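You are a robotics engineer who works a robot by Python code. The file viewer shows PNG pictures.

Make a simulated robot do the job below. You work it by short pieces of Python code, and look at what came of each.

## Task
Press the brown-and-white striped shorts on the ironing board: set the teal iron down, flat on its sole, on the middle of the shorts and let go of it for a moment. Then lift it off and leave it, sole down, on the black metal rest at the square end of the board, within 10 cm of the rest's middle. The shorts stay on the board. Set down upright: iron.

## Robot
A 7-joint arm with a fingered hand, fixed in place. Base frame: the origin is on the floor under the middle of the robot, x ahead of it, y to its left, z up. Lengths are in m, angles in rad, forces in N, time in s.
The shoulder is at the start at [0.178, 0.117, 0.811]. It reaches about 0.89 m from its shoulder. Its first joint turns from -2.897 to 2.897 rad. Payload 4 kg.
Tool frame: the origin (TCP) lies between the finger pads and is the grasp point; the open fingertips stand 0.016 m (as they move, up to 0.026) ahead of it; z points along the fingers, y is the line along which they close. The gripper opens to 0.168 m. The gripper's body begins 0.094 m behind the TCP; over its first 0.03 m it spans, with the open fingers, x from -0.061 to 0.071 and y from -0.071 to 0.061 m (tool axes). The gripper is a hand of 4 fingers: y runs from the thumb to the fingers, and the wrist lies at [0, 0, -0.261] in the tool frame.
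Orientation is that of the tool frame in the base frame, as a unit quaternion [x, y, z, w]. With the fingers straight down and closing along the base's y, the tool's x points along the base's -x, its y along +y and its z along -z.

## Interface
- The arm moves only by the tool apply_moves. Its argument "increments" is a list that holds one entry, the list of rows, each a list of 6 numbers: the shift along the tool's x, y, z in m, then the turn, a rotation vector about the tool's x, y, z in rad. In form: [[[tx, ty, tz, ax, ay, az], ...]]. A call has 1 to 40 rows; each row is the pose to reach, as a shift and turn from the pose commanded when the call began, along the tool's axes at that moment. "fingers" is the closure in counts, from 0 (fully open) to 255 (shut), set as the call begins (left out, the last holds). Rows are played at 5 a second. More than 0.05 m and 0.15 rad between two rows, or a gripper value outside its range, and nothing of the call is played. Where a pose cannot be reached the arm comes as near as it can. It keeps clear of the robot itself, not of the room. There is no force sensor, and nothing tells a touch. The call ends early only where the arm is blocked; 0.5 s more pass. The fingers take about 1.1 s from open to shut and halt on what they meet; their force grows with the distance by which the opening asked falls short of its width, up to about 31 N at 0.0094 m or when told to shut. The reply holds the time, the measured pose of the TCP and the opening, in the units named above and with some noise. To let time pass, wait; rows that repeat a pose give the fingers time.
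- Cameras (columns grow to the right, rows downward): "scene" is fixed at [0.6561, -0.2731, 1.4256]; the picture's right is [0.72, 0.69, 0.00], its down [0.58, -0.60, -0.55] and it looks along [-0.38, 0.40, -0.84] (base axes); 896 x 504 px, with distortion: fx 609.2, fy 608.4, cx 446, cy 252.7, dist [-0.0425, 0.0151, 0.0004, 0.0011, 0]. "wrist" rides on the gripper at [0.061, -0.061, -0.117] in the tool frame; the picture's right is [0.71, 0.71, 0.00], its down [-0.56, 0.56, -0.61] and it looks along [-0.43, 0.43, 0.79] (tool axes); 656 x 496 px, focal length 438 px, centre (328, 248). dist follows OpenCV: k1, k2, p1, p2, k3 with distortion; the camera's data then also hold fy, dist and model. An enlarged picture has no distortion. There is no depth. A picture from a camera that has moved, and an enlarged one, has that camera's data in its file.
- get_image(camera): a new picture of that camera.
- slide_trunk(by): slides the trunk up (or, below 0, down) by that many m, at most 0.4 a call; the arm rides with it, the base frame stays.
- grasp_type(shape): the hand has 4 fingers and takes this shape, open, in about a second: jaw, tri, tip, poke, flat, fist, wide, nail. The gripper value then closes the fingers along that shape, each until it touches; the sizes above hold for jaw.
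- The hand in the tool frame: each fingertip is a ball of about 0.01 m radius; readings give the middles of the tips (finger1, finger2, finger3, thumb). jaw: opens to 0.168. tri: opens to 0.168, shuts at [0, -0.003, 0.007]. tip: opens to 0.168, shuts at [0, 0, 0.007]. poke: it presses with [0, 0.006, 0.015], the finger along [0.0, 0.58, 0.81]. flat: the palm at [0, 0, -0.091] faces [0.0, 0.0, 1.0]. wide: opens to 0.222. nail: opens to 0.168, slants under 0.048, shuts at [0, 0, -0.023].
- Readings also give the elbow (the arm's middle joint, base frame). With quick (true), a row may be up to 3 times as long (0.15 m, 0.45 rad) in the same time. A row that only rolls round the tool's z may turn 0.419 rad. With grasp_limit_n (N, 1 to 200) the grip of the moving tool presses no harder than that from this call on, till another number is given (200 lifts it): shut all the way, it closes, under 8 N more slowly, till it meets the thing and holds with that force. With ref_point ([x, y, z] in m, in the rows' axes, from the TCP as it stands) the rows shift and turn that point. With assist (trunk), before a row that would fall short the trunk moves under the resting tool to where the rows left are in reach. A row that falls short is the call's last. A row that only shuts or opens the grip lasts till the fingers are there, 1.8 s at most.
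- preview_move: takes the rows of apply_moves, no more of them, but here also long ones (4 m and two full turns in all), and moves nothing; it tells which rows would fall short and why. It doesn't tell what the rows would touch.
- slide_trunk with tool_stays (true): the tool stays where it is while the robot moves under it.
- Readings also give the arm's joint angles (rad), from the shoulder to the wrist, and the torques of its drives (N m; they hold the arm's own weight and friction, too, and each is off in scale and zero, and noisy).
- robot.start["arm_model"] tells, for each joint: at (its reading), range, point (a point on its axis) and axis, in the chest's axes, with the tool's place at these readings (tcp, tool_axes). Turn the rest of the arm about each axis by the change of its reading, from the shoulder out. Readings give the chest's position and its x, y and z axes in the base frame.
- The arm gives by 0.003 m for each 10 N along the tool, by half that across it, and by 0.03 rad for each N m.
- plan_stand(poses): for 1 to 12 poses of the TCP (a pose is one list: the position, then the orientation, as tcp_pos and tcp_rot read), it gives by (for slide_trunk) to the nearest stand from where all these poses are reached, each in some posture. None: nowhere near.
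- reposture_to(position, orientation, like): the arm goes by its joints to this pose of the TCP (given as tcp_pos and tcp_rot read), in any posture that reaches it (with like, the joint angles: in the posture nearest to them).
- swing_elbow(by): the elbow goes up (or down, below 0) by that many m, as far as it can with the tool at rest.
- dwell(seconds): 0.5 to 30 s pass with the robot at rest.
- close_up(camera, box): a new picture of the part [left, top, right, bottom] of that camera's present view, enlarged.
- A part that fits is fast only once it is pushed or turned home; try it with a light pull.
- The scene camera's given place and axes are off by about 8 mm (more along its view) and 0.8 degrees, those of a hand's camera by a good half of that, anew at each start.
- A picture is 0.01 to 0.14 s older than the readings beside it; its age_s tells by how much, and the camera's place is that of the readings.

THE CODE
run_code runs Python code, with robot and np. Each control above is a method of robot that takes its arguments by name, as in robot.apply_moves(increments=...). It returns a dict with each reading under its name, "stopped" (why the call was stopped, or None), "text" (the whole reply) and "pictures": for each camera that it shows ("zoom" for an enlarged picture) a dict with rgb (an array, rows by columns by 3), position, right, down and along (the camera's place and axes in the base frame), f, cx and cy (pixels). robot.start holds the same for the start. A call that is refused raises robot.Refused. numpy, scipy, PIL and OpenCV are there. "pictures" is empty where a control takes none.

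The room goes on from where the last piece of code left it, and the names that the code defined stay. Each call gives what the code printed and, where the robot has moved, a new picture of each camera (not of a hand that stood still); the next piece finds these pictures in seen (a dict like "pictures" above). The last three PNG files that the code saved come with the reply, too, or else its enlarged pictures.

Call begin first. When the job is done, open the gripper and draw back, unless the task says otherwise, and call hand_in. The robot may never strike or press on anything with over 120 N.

Request:
begin()

```text
The code runs in /workdir/runs/start0.
t: 0.0
tcp_pos: [0.4431, 0.4514, 0.8572]
tcp_rot: [0.0, 1.0, 0.0, 0.0]
width: 0.1677
shape: jaw
fingertips: [[0.0931, -0.0002, 0.0078], [0.0002, 0.0922, 0.0068], [-0.0933, 0.0003, 0.0066], [0.0002, -0.0929, 0.0075]]
joint angles: [-0.782, -0.119, 0.414, 1.281, 0.0, 1.449, -0.67]
joint torques: [-0.39, 0.05, -13.67, -6.04, -0.03, -0.08, -0.11]
elbow: [0.2637, 0.2256, 1.1164]
trunk travel left (down, up): [-0.375, 0.215]
chest position: [0.0002, -0.0, 0.8908]
chest axes: [[1.0, 0.0004, 0.0], [-0.0004, 1.0, -0.0002], [0.0, 0.0002, 1.0]]
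at 0 s; pictures: scene, wrist
```

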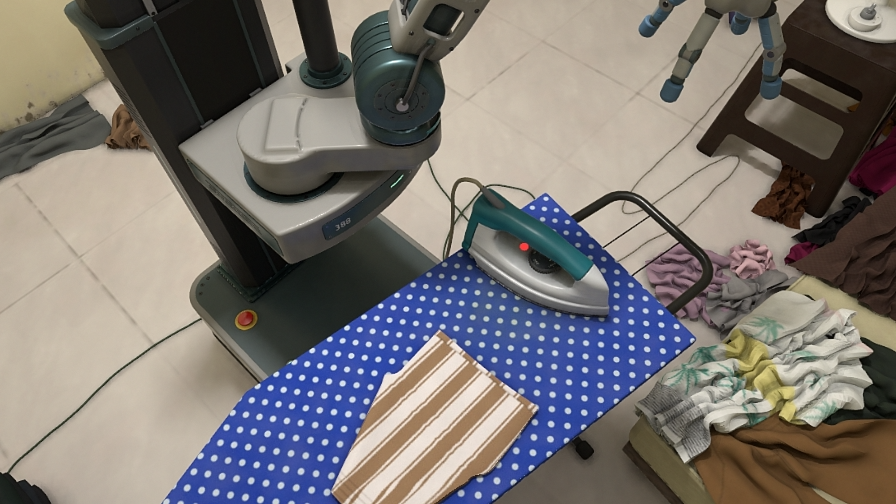

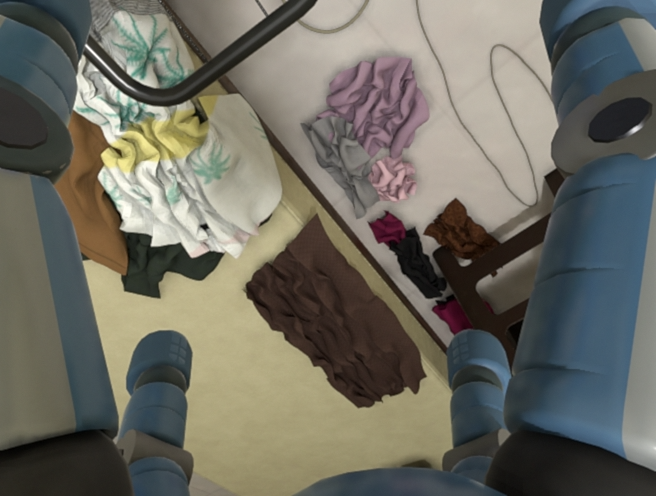

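```python
print(robot.start.keys())
print(robot.start['arm_model'])
for k,v in robot.start['pictures'].items():
    print(k,{a:b for a,b in v.items() if a!='rgb'})
from PIL import Image
r=robot.close_up(camera='scene',box=[430,150,650,350]); Image.fromarray(r['pictures']['zoom']['rgb']).save('a.png'); z_iron=r['pictures']['zoom']
print({a:b for a,b in z_iron.items() if a!='rgb'})
r=robot.close_up(camera='scene',box=[530,160,750,360]); Image.fromarray(r['pictures']['zoom']['rgb']).save('b.png'); z_rest=r['pictures']['zoom']
r=robot.close_up(camera='scene',box=[310,304,560,504]); Image.fromarray(r['pictures']['zoom']['rgb']).save('c.png'); z_sh=r['pictures']['zoom']
```

```text
dict_keys(['stopped', 'text', 't', 'tcp_pos', 'tcp_rot', 'width', 'shape', 'fingertips', 'joint angles', 'joint torques', 'elbow', 'trunk travel left (down, up)', 'chest position', 'chest axes', 'pictures', 'arm_model'])
{'at': [-0.78156, -0.11798, 0.41329, 1.28037, -0.0007, 1.44793, -0.6709], 'range': [[-2.86234, 2.86234], [-2.35619, 2.35619], [-1.46608, 2.05949], [0.03491, 2.56563], [-1.46608, 1.46608], [-2.00713, 2.00713], [-3.00197, 3.00197]], 'point': [[0.06, -0.0001, -0.1597], [0.1778, 0.1168, -0.0797], [0.1778, 0.1167, 0.0001], [0.2638, 0.225, 0.2259], [0.3971, 0.3928, 0.2356], [0.4433, 0.451, 0.2265], [0.4433, 0.4511, 0.1565]], 'axis': [[0.0, 0.0002, -1.0], [0.0, 0.0002, -1.0], [-0.783, 0.622, 0.0001], [-0.783, 0.622, 0.0001], [-0.0763, -0.0958, -0.9925], [-0.7835, 0.6214, 0.0002], [-0.0001, 0.0002, -1.0]], 'slides': [False, False, False, False, False, False, False], 'tcp': [0.4433, 0.4511, -0.0343], 'tool_axes': [[-1.0, -0.0004, 0.0001], [-0.0004, 1.0, 0.0002], [-0.0001, 0.0002, -1.0]]}
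scene {'position': array([ 0.6561, -0.2731,  1.4256]), 'right': array([0.7204, 0.6936, 0.    ]), 'down': array([ 0.58  , -0.6024, -0.5483]), 'along': array([-0.3803,  0.395 , -0.8363]), 'f': 609.2, 'cx': 446.0, 'cy': 252.7, 'fy': 608.4, 'dist': array([-0.0425,  0.0151,  0.0004,  0.0011,  0.    ]), 'model': 'radial', 'age_s': 0.015}
wrist {'position': array([0.3831, 0.3905, 0.9726]), 'right': array([-7.076e-01,  7.066e-01, -5.000e-04]), 'down': array([0.5569, 0.5581, 0.6151]), 'along': array([ 0.4349,  0.4349, -0.7885]), 'f': 438.3, 'cx': 328.0, 'cy': 248.0, 'age_s': 0.04}
{'position': array([ 0.6561, -0.2731,  1.4256]), 'right': array([0.7204, 0.6936, 0.    ]), 'down': array([ 0.58  , -0.6024, -0.5483]), 'along': array([-0.3803,  0.395 , -0.8363]), 'f': 1530.6, 'cx': 210.5, 'cy': 259.7, 'age_s': 0.015}
at 0 s; pictures: a.png, b.png, c.png
```

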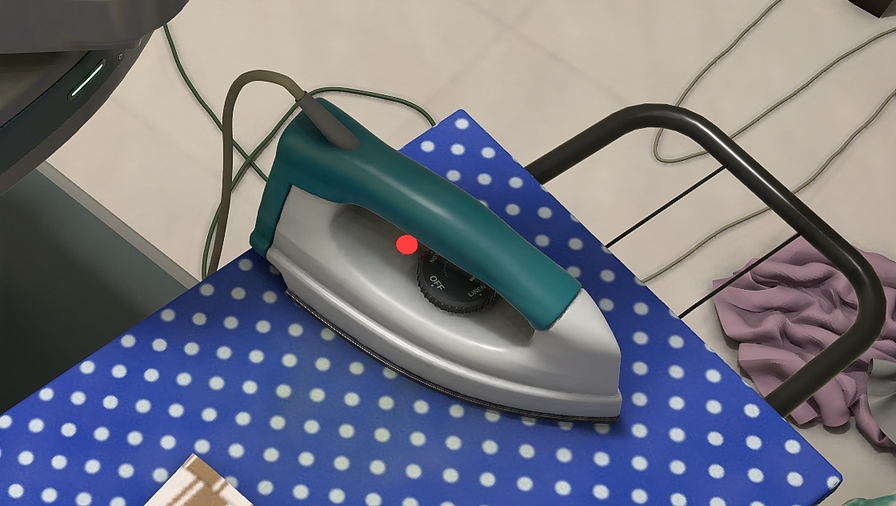

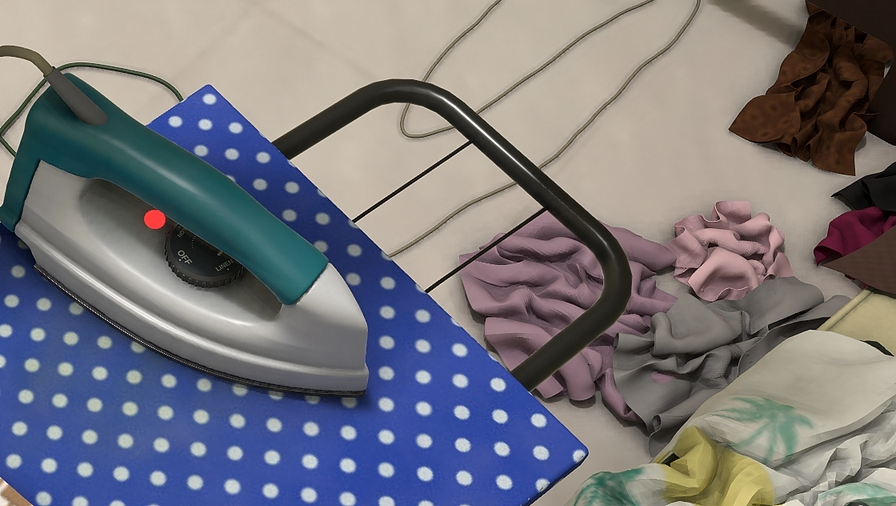

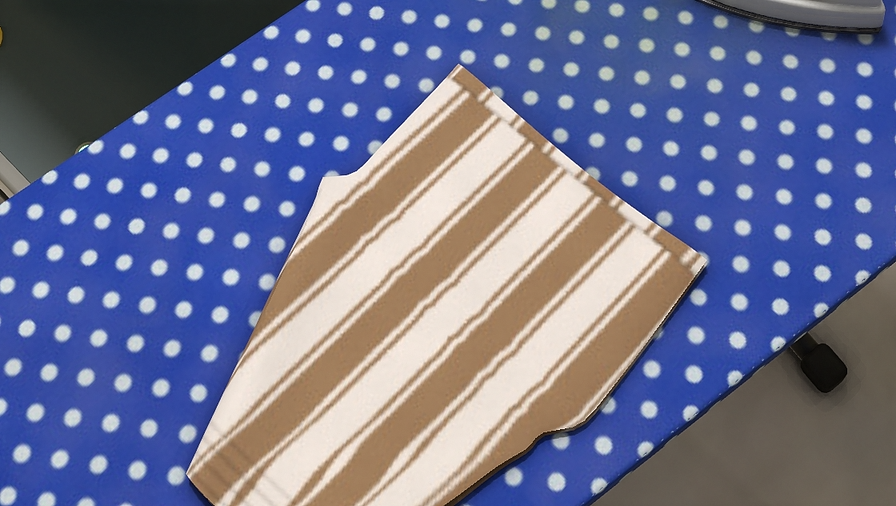

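```python
import cv2
from scipy.spatial.transform import Rotation as Ro
def ray(c,u,v):
    if 'dist' in c and c.get('dist') is not None:
        K=np.array([[c['f'],0,c['cx']],[0,c.get('fy',c['f']),c['cy']],[0,0,1]])
        x,y=cv2.undistortPoints(np.array([[[u,v]]],float),K,np.array(c['dist']))[0,0]
    else:
        x=(u-c['cx'])/c['f']; y=(v-c['cy'])/c['f']
    d=np.array(c['along'])+x*np.array(c['right'])+y*np.array(c['down'])
    return np.array(c['position']),d/np.linalg.norm(d)
def onz(c,u,v,z):
    o,d=ray(c,u,v); return o+d*(z-o[2])/d[2]
def proj(c,P):
    P=np.atleast_2d(P)-np.array(c['position'])
    X=np.stack([P@c['right'],P@c['down'],P@c['along']],1)
    if 'dist' in c and c.get('dist') is not None:
        K=np.array([[c['f'],0,c['cx']],[0,c.get('fy',c['f']),c['cy']],[0,0,1]])
        return cv2.projectPoints(X,np.zeros(3),np.zeros(3),K,np.array(c['dist']))[0][:,0]
    return np.stack([c['cx']+c['f']*X[:,0]/X[:,2],c['cy']+c['f']*X[:,1]/X[:,2]],1)
def tri(*obs):
    A=np.zeros((3,3));b=np.zeros(3);L=[]
    for c,u,v in obs:
        o,d=ray(c,u,v);M=np.eye(3)-np.outer(d,d);A+=M;b+=M@o;L.append((o,M))
    p=np.linalg.solve(A,b)
    return p,[float(np.linalg.norm(M@(p-o))) for o,M in L]
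np.set_printoptions(precision=4,suppress=True)
S0=robot.start['pictures']['scene'];W0=robot.start['pictures']['wrist']
print(tri((S0,706,272),(W0,158,97)))
for z in (0.6,0.65,0.7,0.75):
    print(z,[onz(S0,*p,z) for p in [(546,194),(695,342),(608,317),(468,252),(440,420),(626,196),(706,272)]])
```

```text
(array([0.5961, 0.384 , 0.5812]), [0.011003277129634337, 0.011003277129634182])
0.6 [array([0.321 , 0.3247, 0.6   ]), array([0.6575, 0.2591, 0.6   ]), array([0.539 , 0.2033, 0.6   ]), array([0.3054, 0.1426, 0.6   ]), array([ 0.4659, -0.0875,  0.6   ]), array([0.4236, 0.4178, 0.6   ]), array([0.6053, 0.3783, 0.6   ])]
0.65 [array([0.3413, 0.2885, 0.65  ]), array([0.6574, 0.2268, 0.65  ]), array([0.5461, 0.1744, 0.65  ]), array([0.3267, 0.1174, 0.65  ]), array([ 0.4774, -0.0988,  0.65  ]), array([0.4377, 0.3759, 0.65  ]), array([0.6084, 0.3388, 0.65  ])]
0.7 [array([0.3616, 0.2523, 0.7   ]), array([0.6574, 0.1946, 0.7   ]), array([0.5532, 0.1456, 0.7   ]), array([0.3479, 0.0922, 0.7   ]), array([ 0.4889, -0.11  ,  0.7   ]), array([0.4518, 0.3341, 0.7   ]), array([0.6114, 0.2994, 0.7   ])]
0.75 [array([0.3819, 0.2161, 0.75  ]), array([0.6573, 0.1624, 0.75  ]), array([0.5603, 0.1167, 0.75  ]), array([0.3691, 0.067 , 0.75  ]), array([ 0.5004, -0.1212,  0.75  ]), array([0.4659, 0.2923, 0.75  ]), array([0.6145, 0.2599, 0.75  ])]
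at 0 s; pictures: none, as the robot has not moved
```

```python
cmd={'p':np.array(robot.start['tcp_pos'],float),'R':Ro.from_quat([0,1,0,0])}
R0=Ro.from_quat([0,1,0,0])
def yawR(deg): return Ro.from_euler('z',deg,degrees=True)*R0
def rows_to(p,R,step=0.04,astep=0.12,p0=None,Rs=None):
    p0=cmd['p'] if p0 is None else p0; Rs=cmd['R'] if Rs is None else Rs
    dp=Rs.inv().apply(np.array(p,float)-p0); rv=(Rs.inv()*R).as_rotvec()
    n=max(1,int(np.ceil(max(np.linalg.norm(dp)/step,np.linalg.norm(rv)/astep)-1e-9)))
    return [list(map(float,np.r_[dp*i/n,rv*i/n])) for i in range(1,n+1)]
last={}
def report(r):
    last.clear();last.update(r)
    Rm=Ro.from_quat(r['tcp_rot'])
    print('t',r['t'],'pos',r['tcp_pos'],'err',np.array(r['tcp_pos'])-cmd['p'],'rerr',(Rm*cmd['R'].inv()).as_rotvec(),'w',r['width'],'stopped',r['stopped'])
    print('  q',r['joint angles'],'tq',r['joint torques'],'elbow',r['elbow'])
def goto(p,R=None,step=0.04,astep=0.12,hold=0,**kw):
    R=cmd['R'] if R is None else R
    rows=rows_to(p,R,step,astep); rows+= [rows[-1]]*hold
    assert len(rows)<=40,len(rows)
    r=robot.apply_moves(increments=[rows],**kw)
    cmd['p']=np.array(p,float);cmd['R']=R
    report(r)
    if r['stopped'] or np.linalg.norm(np.array(r['tcp_pos'])-cmd['p'])>0.012: print('!!',r['text'])
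    return r
def prev(p,R=None):
    R=cmd['R'] if R is None else R
    r=robot.preview_move(increments=[rows_to(p,R)]); print(r['text']); return r
def save(pic,name): Image.fromarray(pic['rgb']).save(name)
prev([0.40,0.25,0.88]); 
prev([0.60,0.20,0.88],yawR(90));
prev([0.60,0.45,0.88],yawR(180));
prev([0.45,0.15,0.88],yawR(-60));
```

```text
every row is in reach
fingertips at the last pose, as now bent (base frame): [[0.307, 0.25, 0.872], [0.4, 0.343, 0.872], [0.493, 0.25, 0.872], [0.4, 0.157, 0.872]]
every row is in reach
fingertips at the last pose, as now bent (base frame): [[0.6, 0.107, 0.872], [0.507, 0.2, 0.872], [0.6, 0.293, 0.872], [0.693, 0.2, 0.872]]
would fall short: row 19, 20, 21, 22, 23, 24, 25, 26, 27 (row 19: joint 7 at its end (1 is at the shoulder); short by 0.005 m and 0.052 rad; the last pose is in reach with the trunk moved by 0.15 m; with assist the robot looks for a place from which the rows are in reach)
fingertips at the last pose, as now bent (base frame): [[0.693, 0.45, 0.872], [0.6, 0.357, 0.872], [0.507, 0.45, 0.872], [0.6, 0.543, 0.872]]
every row is in reach
fingertips at the last pose, as now bent (base frame): [[0.404, 0.23, 0.872], [0.531, 0.196, 0.872], [0.497, 0.069, 0.872], [0.37, 0.103, 0.872]]
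at 0 s; pictures: scene, wrist
```

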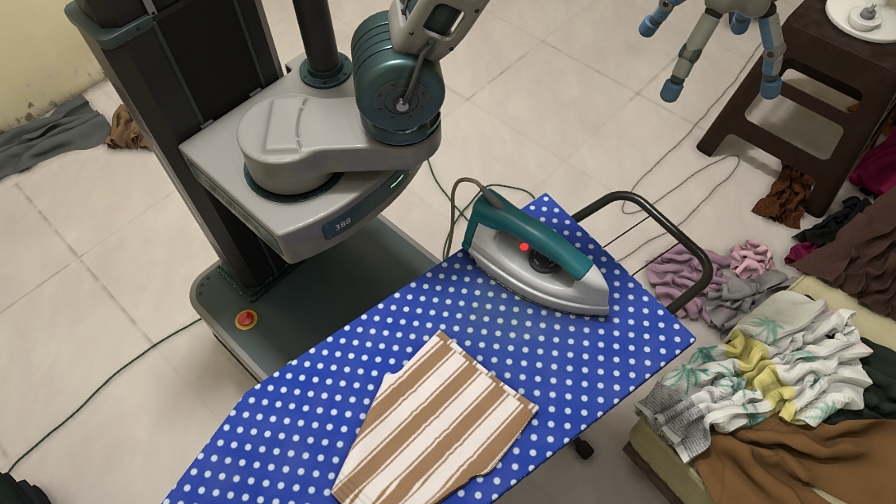

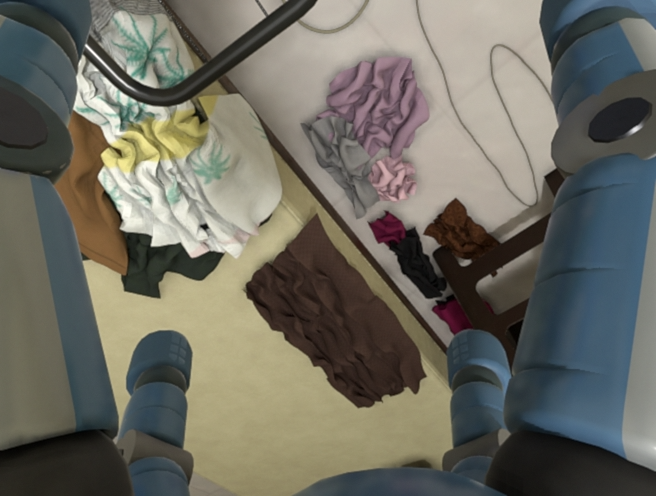

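```python
r=goto([0.43,0.25,0.87]); V1=r['pictures']['wrist']; save(V1,'v1.png')
```

```text
t 1.8 pos [0.4315, 0.2499, 0.8673] err [ 0.0015 -0.0001 -0.0027] rerr [0.002 0.    0.002] w 0.1677 stopped None
  q [-0.506, -0.133, -0.157, 1.944, -0.009, 1.353, -0.925] tq [-0.49, -0.51, -6.55, -6.19, 0.02, -0.03, -0.13] elbow [0.2011, 0.0793, 1.1545]
Traceback (most recent call last):
  File "code4", line 2, in <module>
    r=goto([0.43,0.25,0.87]); V1=r['pictures']['wrist']; save(V1,'v1.png')
                                 ~~~~~~~~~~~~~^^^^^^^^^
KeyError: 'wrist'
at 2 s; pictures: scene, wrist
```

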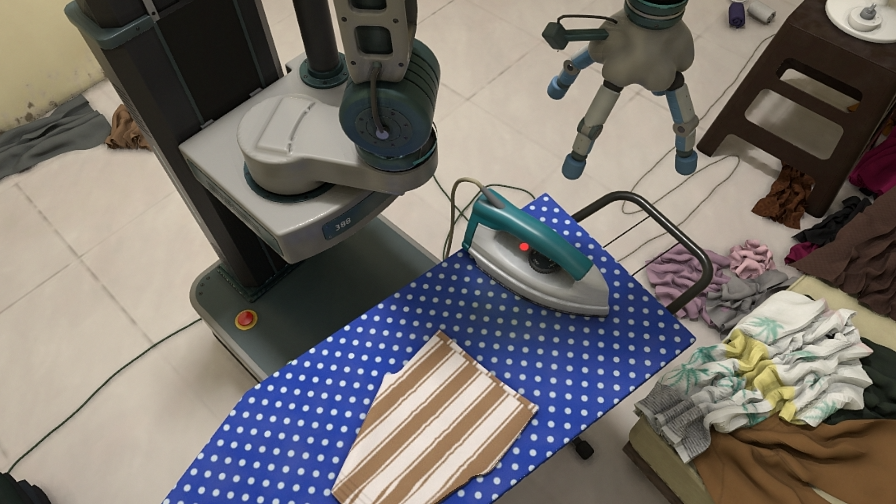

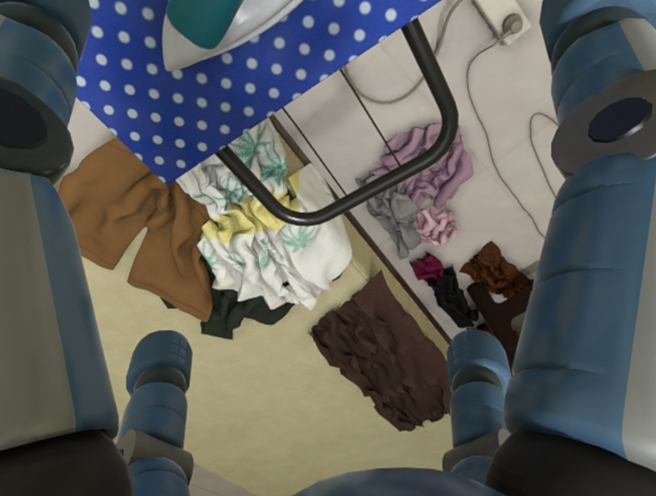

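```python
def snap(cam='wrist'): return robot.get_image(camera=cam)['pictures'][cam]
def zoom(cam,box,name=None):
    p=robot.close_up(camera=cam,box=box)['pictures']['zoom']
    if name: save(p,name)
    return p
V1=snap(); V1z=zoom('wrist',[140,0,480,250],'v1z.png')
r=goto([0.43,0.08,0.87]); V2=snap(); V2z=zoom('wrist',[140,0,560,320],'v2z.png')
print({a:b for a,b in V1z.items() if a!='rgb'},V1z['rgb'].shape)
print({a:b for a,b in V2z.items() if a!='rgb'},V2z['rgb'].shape)
```

```text
t 3.2 pos [0.4293, 0.0805, 0.8684] err [-0.0007  0.0005 -0.0016] rerr [0.004 0.    0.002] w 0.1677 stopped None
  q [-0.162, -0.077, -0.429, 2.178, -0.016, 1.391, -1.316] tq [-0.27, -0.37, -2.56, -6.16, -0.05, -0.02, -0.13] elbow [0.1489, 0.0126, 1.1444]
{'position': array([0.369 , 0.1902, 0.9847]), 'right': array([-0.7088,  0.7055,  0.0004]), 'down': array([0.5552, 0.5574, 0.6173]), 'along': array([ 0.4352,  0.4376, -0.7868]), 'f': 845.6, 'cx': 362.7, 'cy': 478.5, 'age_s': 0.032} (496, 656, 3)
{'position': array([0.369 , 0.0185, 0.9859]), 'right': array([-0.7072,  0.707 ,  0.0006]), 'down': array([0.5573, 0.557 , 0.6158]), 'along': array([ 0.435 ,  0.4358, -0.7879]), 'f': 679.3, 'cx': 293.9, 'cy': 384.4, 'age_s': 0.04} (496, 656, 3)
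at 3 s; pictures: scene, wrist, v1z.png, v2z.png
```

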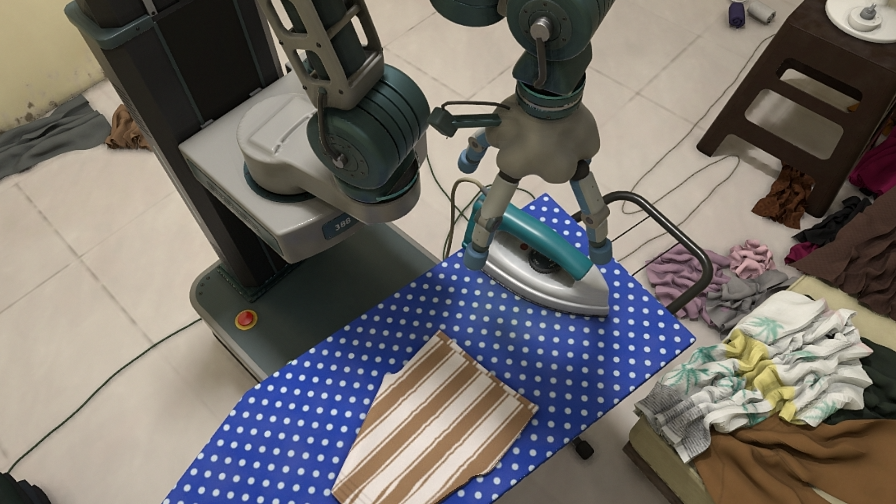

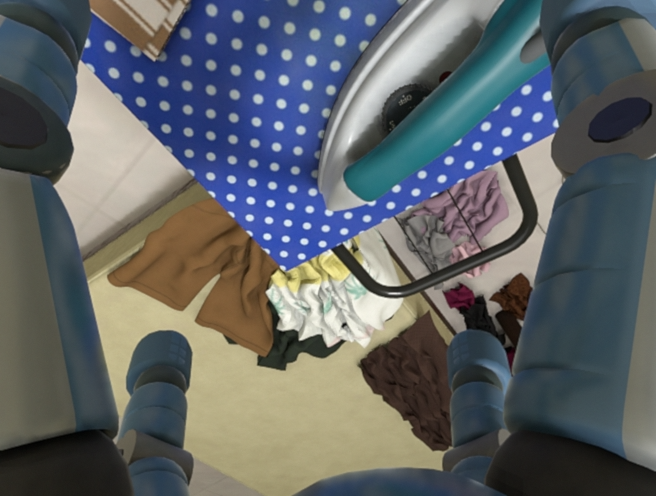

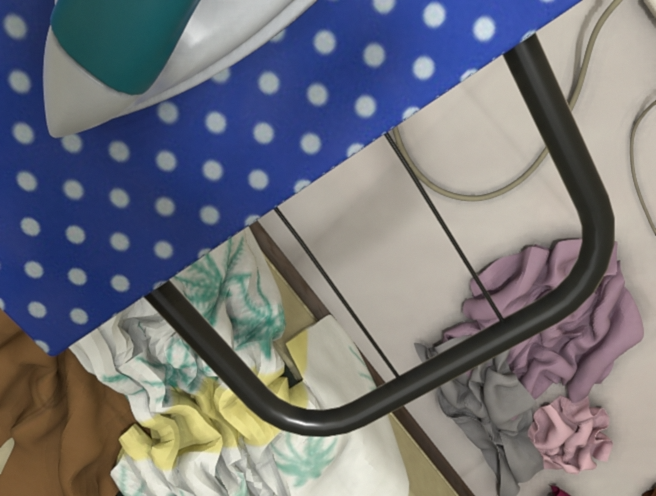

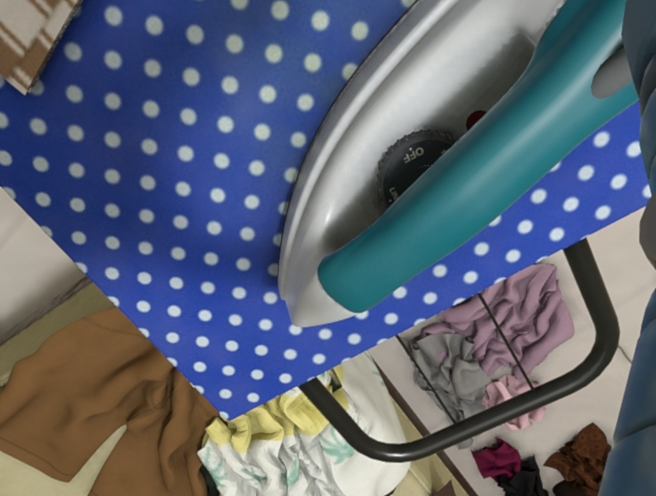

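```python
print('corner',tri((V1z,52,355),(V2z,226,420)),tri((V1z,52,355),(V2z,226,420),(S0,695,342)))
print('w1',tri((V1z,397,378),(V2z,452,424)),tri((V1z,397,378),(V2z,452,424),(z_rest,546,208)))
print('w2',tri((V1z,502,320),(V2z,531,387)),tri((V1z,502,320),(V2z,531,387),(z_rest,471,141)))
print('sh',tri((V2z,23,93),(z_sh,707,260)))
print('tip',tri((V1z,55,137),(V2z,297,327)))
r=goto([0.53,0.06,0.85],yawR(75)); V3=snap(); save(V3,'v3.png')
```

```text
corner (array([0.6633, 0.2364, 0.5674]), [0.0015702787308713173, 0.001570278730871326]) (array([0.6516, 0.2388, 0.5937]), [0.008653065804069753, 0.013918934023966668, 0.021249315235688994])
w1 (array([0.551 , 0.4021, 0.5296]), [0.001712877386256737, 0.0017128773862565355]) (array([0.5386, 0.3897, 0.572 ]), [0.008365801617981667, 0.01752609536866984, 0.02469183230541704])
w2 (array([0.4789, 0.418 , 0.5274]), [0.001201571980859778, 0.0012015719808596249]) (array([0.4715, 0.4033, 0.5713]), [0.007393172911523496, 0.01760732297592427, 0.02423684306249851])
sh (array([0.546 , 0.0004, 0.6187]), [0.015092963091984017, 0.015092963091984029])
tip (array([0.5224, 0.1758, 0.6484]), [0.0010907615373259788, 0.0010907615373259001])
t 5.9 pos [0.5299, 0.0601, 0.8508] err [-0.0001  0.0001  0.0008] rerr [ 0.0028 -0.0004  0.0024] w 0.1677 stopped None
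  q [0.12, -0.374, -0.023, 1.871, -0.005, 1.293, -2.623] tq [-0.25, 0.02, -8.29, -5.83, -0.13, -0.24, -0.06] elbow [0.2516, -0.0089, 1.1525]
at 6 s; pictures: scene, wrist, v3.png
```

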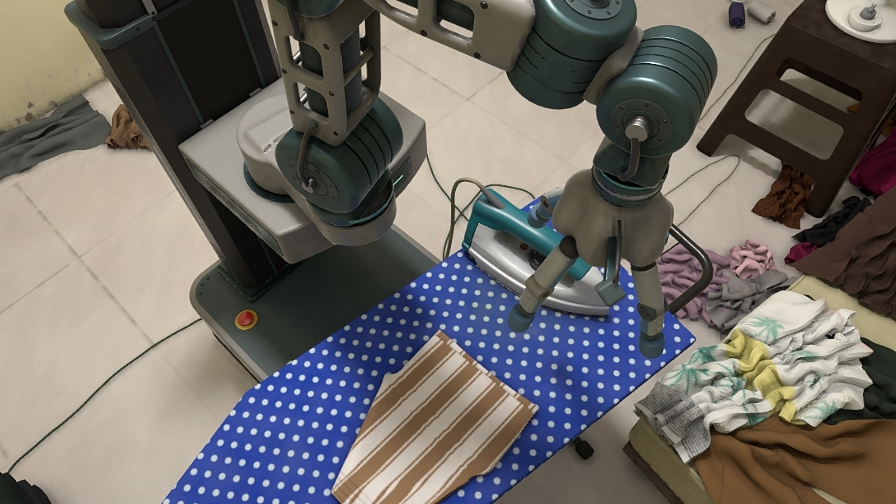

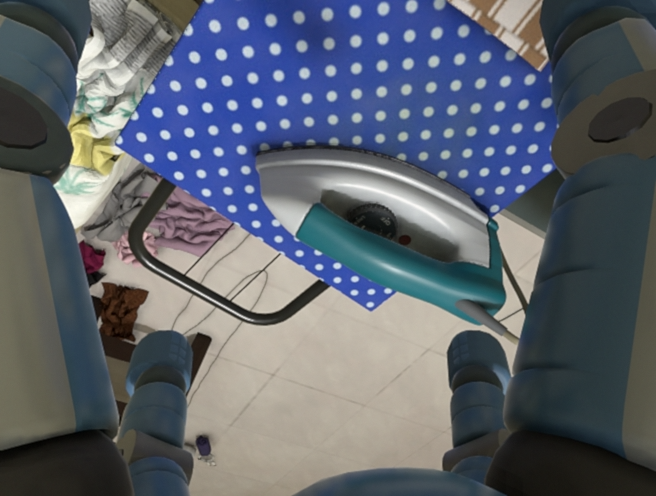

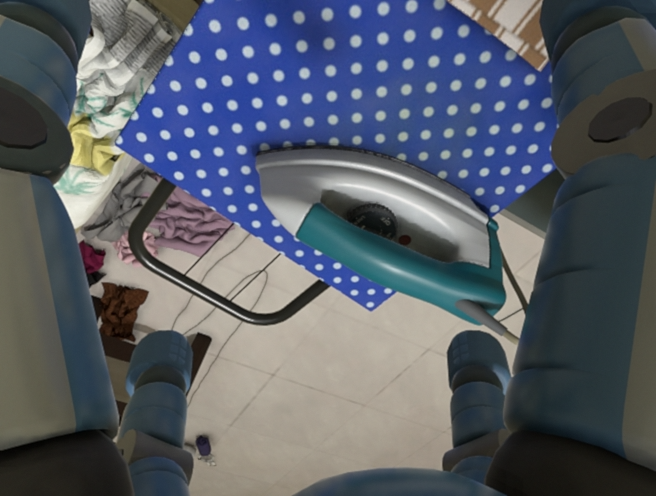

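```python
poses={}
V3z=zoom('wrist',[230,120,540,350],'v3z.png')
V3r=zoom('wrist',[100,130,400,350])
r=goto([0.55,-0.15,0.85],yawR(60)); V4=snap(); save(V4,'v4.png')
r=goto([0.45,0.03,0.87],yawR(-110)); V5=snap(); save(V5,'v5.png')
```

```text
t 7.7 pos [0.5486, -0.1507, 0.8482] err [-0.0014 -0.0007 -0.0018] rerr [-0.001   0.0017  0.0045] w 0.1677 stopped None
  q [0.449, -0.223, 0.105, 1.726, 0.0, 1.312, -2.848] tq [-0.69, 0.23, -9.72, -6.31, -0.05, -0.12, -0.07] elbow [0.2718, -0.0866, 1.1494]
t 13.2 pos [0.4524, 0.0297, 0.8704] err [ 0.0024 -0.0003  0.0004] rerr [-0.0016 -0.0011 -0.0036] w 0.1677 stopped None
  q [-0.354, 0.464, -0.33, 2.096, 0.009, 1.374, 0.23] tq [-0.57, 0.17, -4.28, -5.85, -0.04, -0.01, -0.12] elbow [0.1657, 0.0651, 1.1506]
at 13 s; pictures: scene, wrist, v3z.png, v4.png, v5.png
```

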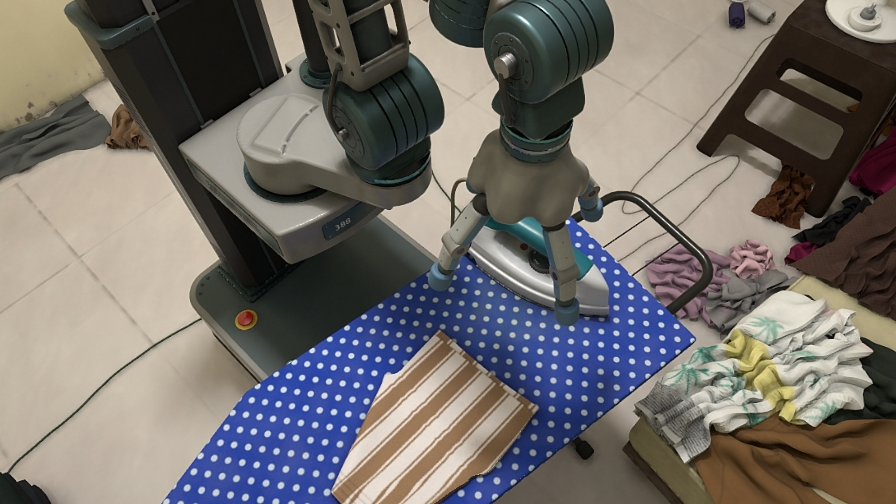

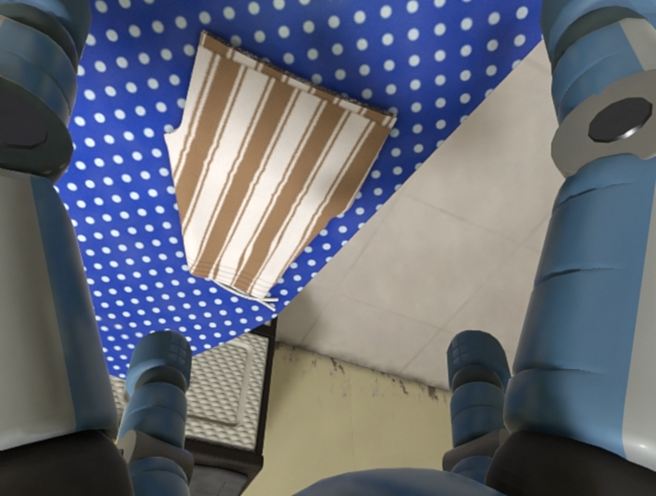

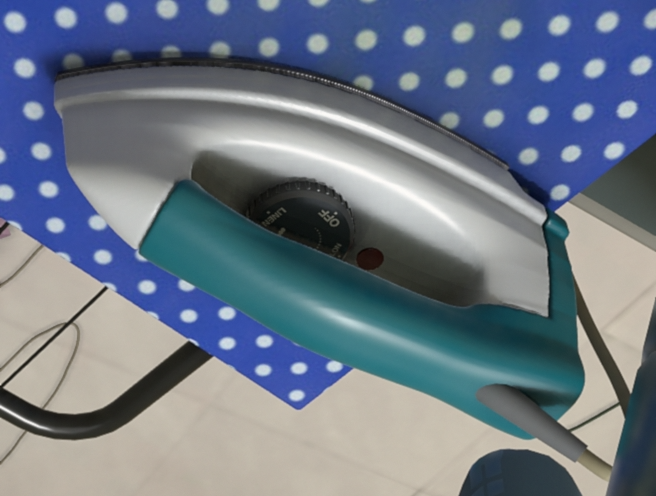

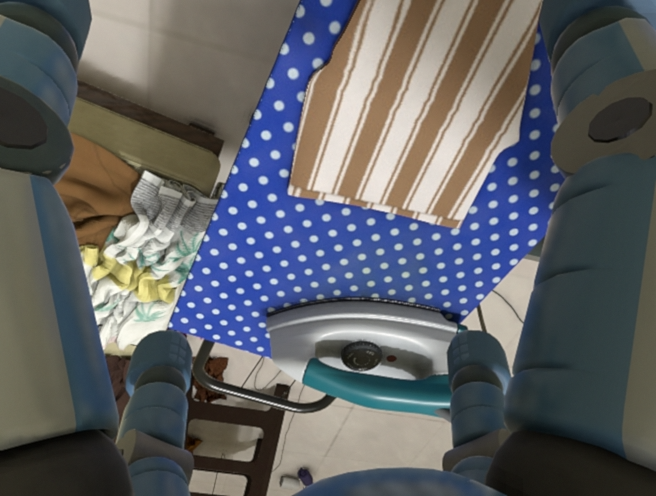

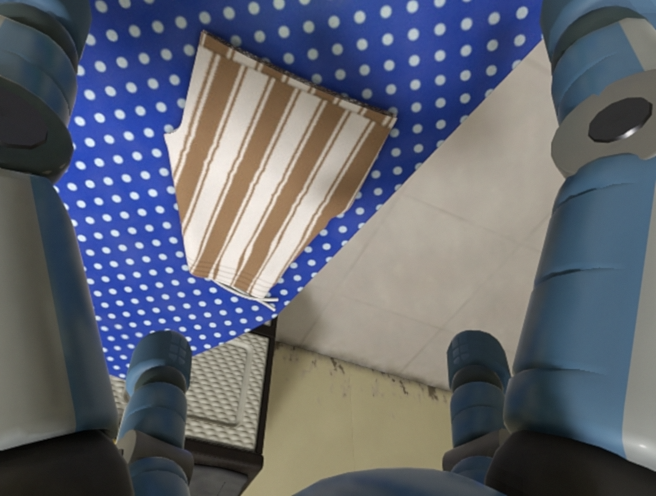

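```python
r=goto([0.48,0.33,0.85],yawR(-150)); V6=snap(); save(V6,'v6.png'); V6z=zoom('wrist',[150,90,510,360],'v6z.png')
r=goto([0.50,0.50,0.80],yawR(-145)); V7=snap(); save(V7,'v7.png')
```

```text
t 15.2 pos [0.4807, 0.3296, 0.8484] err [ 0.0007 -0.0004 -0.0016] rerr [-0.0044  0.0009  0.0047] w 0.1677 stopped None
  q [-0.913, 0.351, 0.206, 1.599, 0.016, 1.339, 1.588] tq [-0.86, 0.22, -10.95, -6.05, -0.09, -0.2, -0.09] elbow [0.2368, 0.1775, 1.1437]
t 16.6 pos [0.5016, 0.4994, 0.797] err [ 0.0016 -0.0006 -0.003 ] rerr [-0.0019 -0.0006 -0.0034] w 0.1677 stopped None
  q [-0.939, 0.119, 0.806, 0.846, 0.026, 1.491, 1.758] tq [-0.72, 0.17, -17.72, -5.94, -0.06, -0.25, -0.08] elbow [0.3024, 0.2892, 1.047]
at 17 s; pictures: scene, wrist, v6.png, v6z.png, v7.png
```

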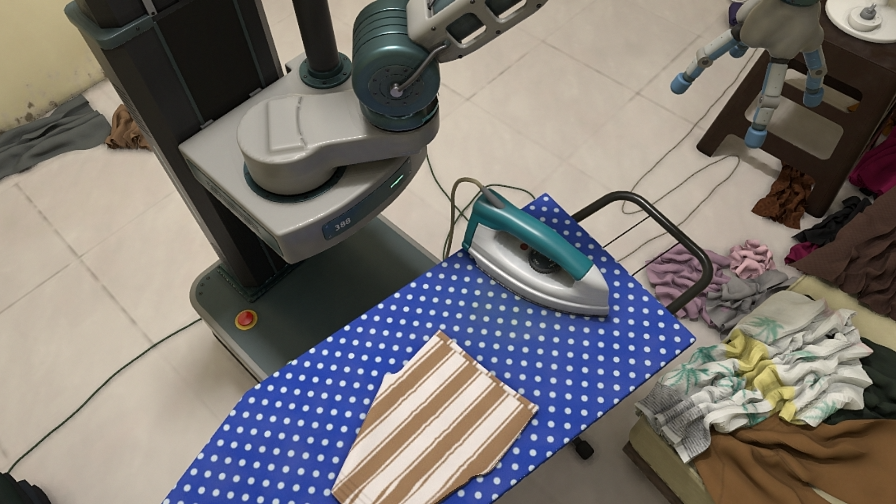

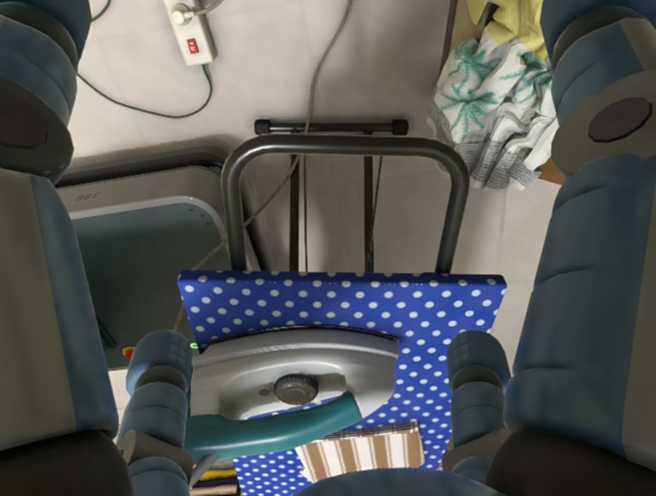

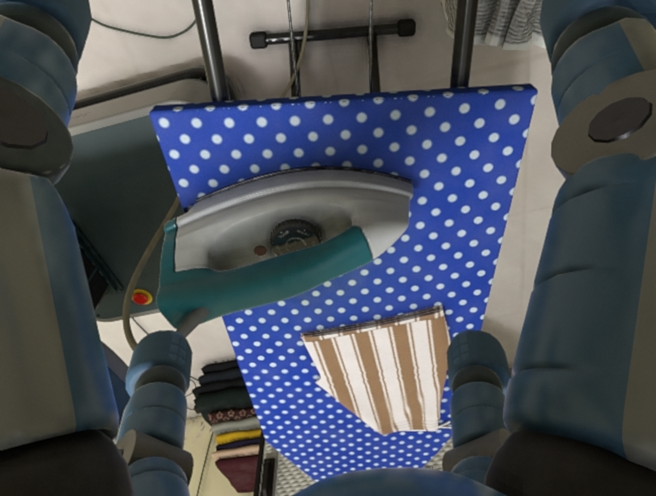

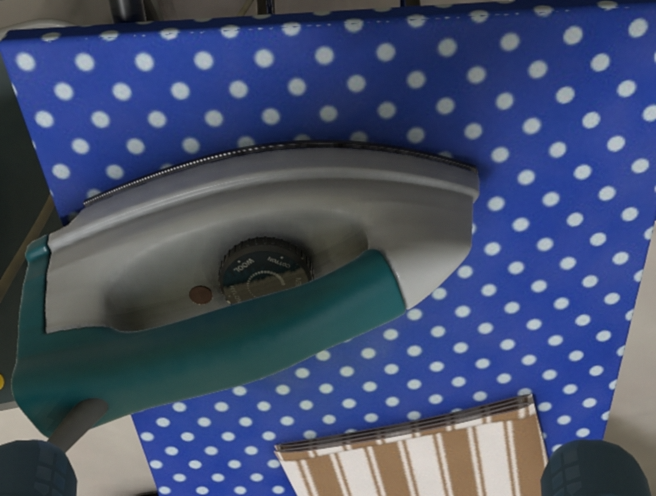

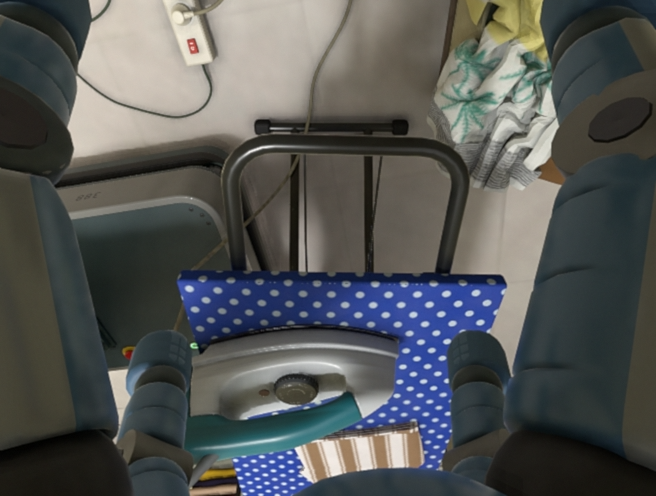

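```python
V7z=zoom('wrist',[170,110,530,380],'v7z.png')
S7=snap('scene')
from scipy import ndimage as ndi
def dots(pic):
    im=pic['rgb'].astype(float)
    R_,G_,B_=im[...,0],im[...,1],im[...,2]
    blue=(B_>R_*1.9)&(B_>G_*1.7)&(B_>50)
    lab,n=ndi.label(~blue)
    out=[]
    for i,s in enumerate(ndi.find_objects(lab)):
        m=lab[s]==i+1; a=m.sum()
        if a<12 or a>330: continue
        if s[0].start<3 or s[1].start<3 or s[0].stop>im.shape[0]-3 or s[1].stop>im.shape[1]-3: continue
        if G_[s][m].max()<110: continue
        ss=(slice(s[0].start-1,s[0].stop+1),slice(s[1].start-1,s[1].stop+1))
        mm=ndi.binary_dilation(lab[ss]==i+1)
        g=G_[ss]; bg=np.median(g[~(lab[ss]==i+1)])
        w=np.clip(g-bg,0,None)*mm
        yy,xx=np.mgrid[ss]
        if a/(m.shape[0]*m.shape[1])<0.55: continue
        out.append(((w*xx).sum()/w.sum(),(w*yy).sum()/w.sum()))
    return np.array(out)
views={'S':S7,'V1':V1,'V2':V2,'V3':V3,'V4':V4,'V5':V5,'V6':V6,'V7':V7}
D={k:dots(v) for k,v in views.items()}
print({k:len(v) for k,v in D.items()})
# coarse manual features
feat={
 'cornerR':{'S':(695,342),'V1':(167,184),'V2':(286,271),'V3':(115,143),'V4':(168,326),'V6':(536,93),'V7':(506,286)},
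 'cornerL':{'S':(546,194),'V3':(371,311),'V6':(150,114),'V7':(178,281)},
 'shR':{'S':(538,407),'V2':(156,59),'V4':(288,195),'V5':(396,116),'V6':(443,308)},
 'shL':{'S':(441,330),'V4':(459,227),'V5':(203,32),'V6':(301,336)},
}
for k,f in feat.items():
    print(k,tri(*[(views[a],*b) for a,b in f.items() if a!='S']))
```

```text
{'S': 211, 'V1': 39, 'V2': 79, 'V3': 88, 'V4': 113, 'V5': 159, 'V6': 242, 'V7': 105}
cornerR (array([0.6549, 0.237 , 0.5752]), [0.0017241909012264088, 0.004072313627032113, 0.0065824077023483646, 0.004286677540367485, 0.005903444091028458, 0.007818555459519637])
cornerL (array([0.3144, 0.3113, 0.577 ]), [0.007348838613861851, 0.004605415309696601, 0.002982057965800981])
shR (array([ 0.5451, -0.0072,  0.585 ]), [0.006263191924982128, 0.006381391418982183, 0.004458018350427837, 0.004527784159656402])
shL (array([ 0.3583, -0.0107,  0.5818]), [0.006312856246831819, 0.003540165524325921, 0.003113909517705149])
at 17 s; pictures: v7z.png
```

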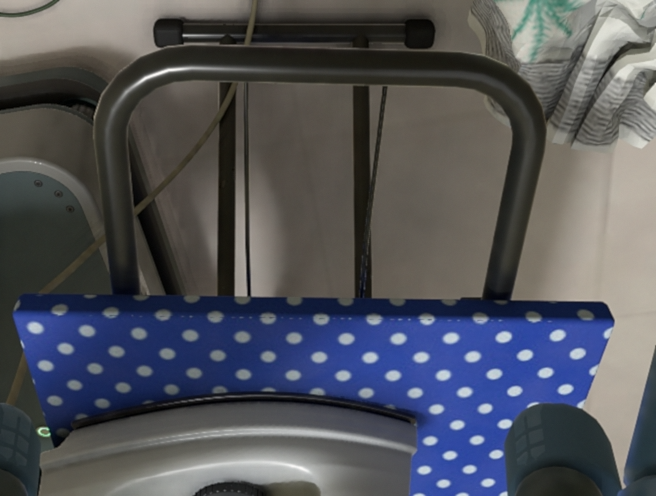

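```python
from scipy.optimize import least_squares
from scipy.spatial import cKDTree
def corr(c,dx):
    M=np.stack([c['right'],c['down'],c['along']],1)
    U,_,Vt=np.linalg.svd(M);M=U@Vt
    M2=M@Ro.from_rotvec(dx[3:6]).as_matrix()
    d={k:v for k,v in c.items()}
    d['position']=np.array(c['position'])+M@dx[:3]
    d['right'],d['down'],d['along']=M2[:,0],M2[:,1],M2[:,2]
    return d
names=list(views); wn=[n for n in names if n!='S']
def cams(x):
    C={'S':corr(views['S'],x[6:12])}
    for i,n in enumerate(wn):
        C[n]=corr(views[n],x[:6]+x[12+6*i:18+6*i])
    return C
NC=12+6*len(wn)
sig=np.r_[[0.005]*3,[0.008]*3,[0.008,0.008,0.014],[0.014]*3,np.tile([0.0005]*3+[0.0015]*3,len(wn))]
fk=list(feat)
def res1(x):
    C=cams(x);r=[x[:NC]/sig]
    for j,k in enumerate(fk):
        P=x[NC+3*j:NC+3*j+3]
        for a,b in feat[k].items(): r.append((proj(C[a],P)[0]-b)/1.5)
    return np.concatenate(r)
x0=np.r_[np.zeros(NC),np.concatenate([tri(*[(views[a],*b) for a,b in feat[k].items() if a!='S'])[0] for k in fk])]
s1=least_squares(res1,x0);print(s1.cost,s1.x[:12],s1.x[NC:].reshape(-1,3))
C=cams(s1.x);zb=s1.x[NC+2]
import matplotlib; matplotlib.use('Agg'); import matplotlib.pyplot as plt
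plt.figure(figsize=(9,13))
for n in names:
    P=np.array([onz(C[n],*d,zb) for d in D[n]]);plt.plot(P[:,0],P[:,1],'.',label=n,ms=4)
plt.axis('equal');plt.xlim(0.15,0.75);plt.ylim(-0.45,0.4);plt.legend();plt.tight_layout();plt.savefig('p.png',dpi=80)
```

```text
8.121905169233617 [ 0.0034 -0.0001 -0.0007 -0.0054  0.005  -0.001  -0.0082  0.0036 -0.003
 -0.0122 -0.013   0.0142] [[ 0.6526  0.2389  0.5792]
 [ 0.3151  0.3069  0.5788]
 [ 0.5452 -0.0053  0.5894]
 [ 0.3616 -0.0117  0.5869]]
Traceback (most recent call last):
  File "code10", line 30, in <module>
    import matplotlib; matplotlib.use('Agg'); import matplotlib.pyplot as plt
    ^^^^^^^^^^^^^^^^^
ModuleNotFoundError: No module named 'matplotlib'
at 17 s; pictures: none, as the robot has not moved
```

```python
def plotdots(C,zb):
    im=np.full((1100,800,3),255,np.uint8)
    cols=[(0,0,0),(255,0,0),(0,160,0),(0,0,255),(255,140,0),(200,0,200),(0,180,180),(130,130,0)]
    for n,c in zip(names,cols):
        for d in D[n]:
            P=onz(C[n],*d,zb); cv2.circle(im,(int((P[0]-0.2)*1500),int((0.35-P[1])*1500)),2,c,-1)
    Image.fromarray(im).save('p.png')
plotdots(C,zb)
```

```text
at 17 s; pictures: p.png
```

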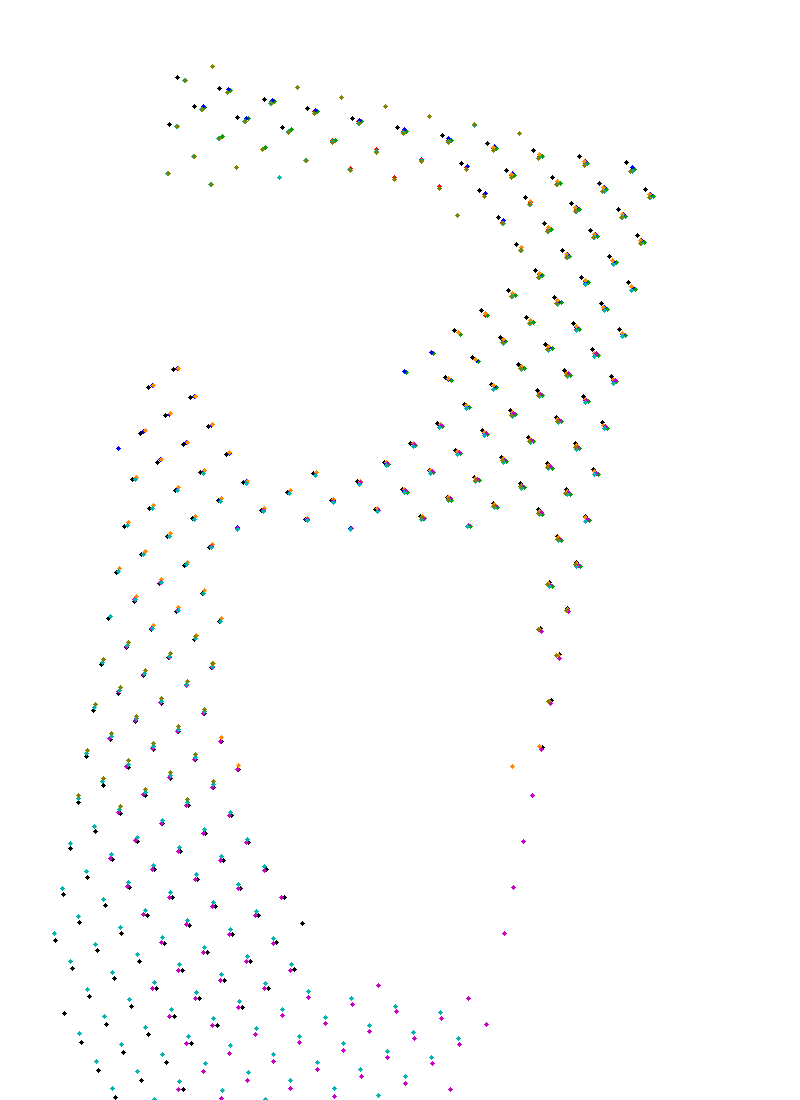

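```python
from scipy.cluster.hierarchy import fcluster,linkage
def onzs(c,U,z):
    U=np.asarray(U,float)
    if c.get('dist') is not None:
        K=np.array([[c['f'],0,c['cx']],[0,c.get('fy',c['f']),c['cy']],[0,0,1]])
        xy=cv2.undistortPoints(U[:,None,:],K,np.array(c['dist']))[:,0]
    else: xy=(U-[c['cx'],c['cy']])/c['f']
    d=c['along']+xy[:,:1]*c['right']+xy[:,1:]*c['down']
    return c['position']+d*((z-c['position'][2])/d[:,2])[:,None]
x=np.r_[s1.x[:NC],zb]
for it in range(3):
    C=cams(x)
    allP=np.concatenate([onzs(C[n],D[n]+0.5,x[-1]) for n in names]); vid=np.concatenate([[i]*len(D[n]) for i,n in enumerate(names)])
    lab=fcluster(linkage(allP[:,:2],'average'),0.007 if it==0 else 0.004,'distance')-1
    cnt=np.bincount(lab); ok=(cnt[lab]>=2)&(allP[:,1]>-0.33)
    def res2(x):
        C=cams(x)
        P=np.concatenate([onzs(C[n],D[n]+0.5,x[-1]) for n in names])[:,:2]
        m=np.stack([np.bincount(lab,P[:,0]),np.bincount(lab,P[:,1])],1)/cnt[:,None]
        return np.r_[x[:NC]/sig,((P-m[lab])[ok]/0.0006).ravel()]
    s2=least_squares(res2,x,loss='soft_l1',f_scale=2);x=s2.x
    print(ok.sum(),np.std(s2.fun[NC:])*0.6,'mm',x[:12],x[-1])
print(x[12:NC].reshape(-1,6))
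J=s2.jac;print(np.sqrt(np.diag(np.linalg.inv(J.T@J)))[list(range(12))+[-1]])
XC=x.copy();C=cams(XC);zb=XC[-1];plotdots(C,zb)
def cw(p,n=None):
    d=XC[:6].copy()
    if n: d=d+XC[12+6*wn.index(n):18+6*wn.index(n)]
    return corr(p,d)
def cs(p): return corr(p,XC[6:12])
```

```text
916 0.05066529127431868 mm [ 0.0016 -0.0003 -0.0019 -0.0083  0.0084 -0.0013 -0.0098  0.0048  0.002
 -0.01   -0.0084  0.0233] 0.5836603524806078
922 0.05062565147063037 mm [ 0.0016 -0.0003 -0.0019 -0.0083  0.0084 -0.0013 -0.0098  0.0048  0.002
 -0.01   -0.0084  0.0233] 0.5836643469887639
922 0.05062565147063037 mm [ 0.0016 -0.0003 -0.0019 -0.0083  0.0084 -0.0013 -0.0098  0.0048  0.002
 -0.01   -0.0084  0.0233] 0.5836643469887639
[[-0.0003  0.     -0.      0.0001 -0.0014 -0.    ]
 [ 0.0004 -0.0001  0.0001  0.0003  0.0027  0.0003]
 [ 0.0003  0.0001  0.0002 -0.0003  0.0012 -0.0007]
 [-0.0003  0.0003 -0.0007 -0.0002 -0.001   0.0002]
 [-0.0001 -0.0003  0.0013  0.0006  0.0006  0.0011]
 [ 0.0001 -0.0006  0.0001 -0.0002 -0.0006  0.0002]
 [-0.      0.0006 -0.0008 -0.0006 -0.0007 -0.0011]]
[0.0005 0.0029 0.0037 0.0008 0.0014 0.0014 0.0014 0.0028 0.004  0.0013
 0.0016 0.0015 0.0047]
at 17 s; pictures: p.png
```

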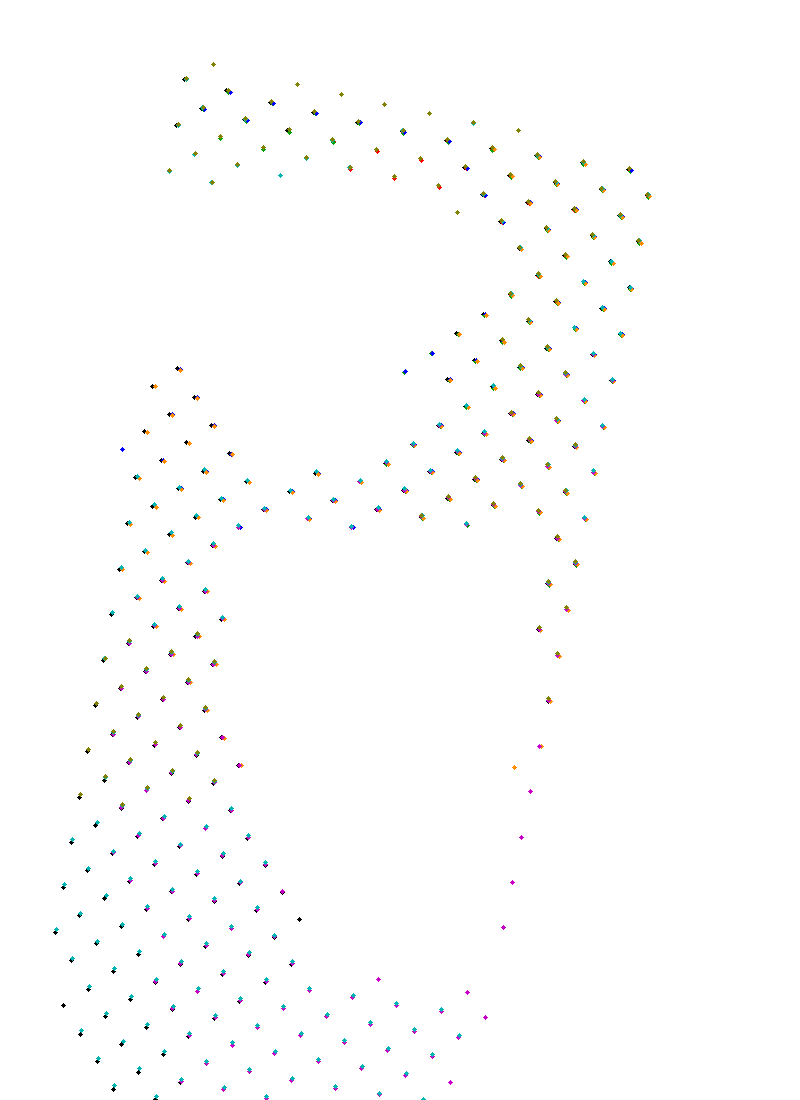

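```python
Z={'zi':cs(z_iron),'zr':cs(z_rest),'zs':cs(z_sh),'V1z':cw(V1z,'V1'),'V2z':cw(V2z,'V2'),'V3z':cw(V3z,'V3'),'V6z':cw(V6z,'V6'),'V7z':cw(V7z,'V7')}
Z.update(C)
def T(**k): 
    p,e=tri(*[(Z[a],b[0]+.5,b[1]+.5) for a,b in k.items()]); return p,np.round(np.array(e)*1000,1)
print('lamp',T(zi=(407,244),V3z=(370,258),V6z=(200,295),V4=(391,358),V7=(265,393)))
print('tip',T(zi=(620,418),V3z=(56,76),V6z=(478,170)))
print('cordbase',T(zi=(357,146),V3z=(478,391),V6z=(107,404)))
print('cordend',T(zi=(302,95),V3z=(580,450)))
def tiltR(yaw,tilt):  # tilt>0: camera looks more steeply down
    ax=np.array([1,1,0])/np.sqrt(2)
    return yawR(yaw)*Ro.from_rotvec(ax*np.radians(tilt))
al=np.array([-0.43,0.43,0.79])
print(tiltR(-45,38).apply(al),tiltR(-45,-38).apply(al))
```

```text
lamp (array([0.3757, 0.1673, 0.6306]), array([0.4, 0.3, 0.7, 0.2, 1.1]))
tip (array([0.534 , 0.1799, 0.5875]), array([1.1, 1.1, 0.1]))
cordbase (array([0.3337, 0.1639, 0.6972]), array([0.3, 0.3, 0.2]))
cordend (array([0.2965, 0.1546, 0.7212]), array([1., 1.]))
[-0.0072  0.     -0.9969] [ 0.9656  0.     -0.2481]
at 17 s; pictures: none, as the robot has not moved
```

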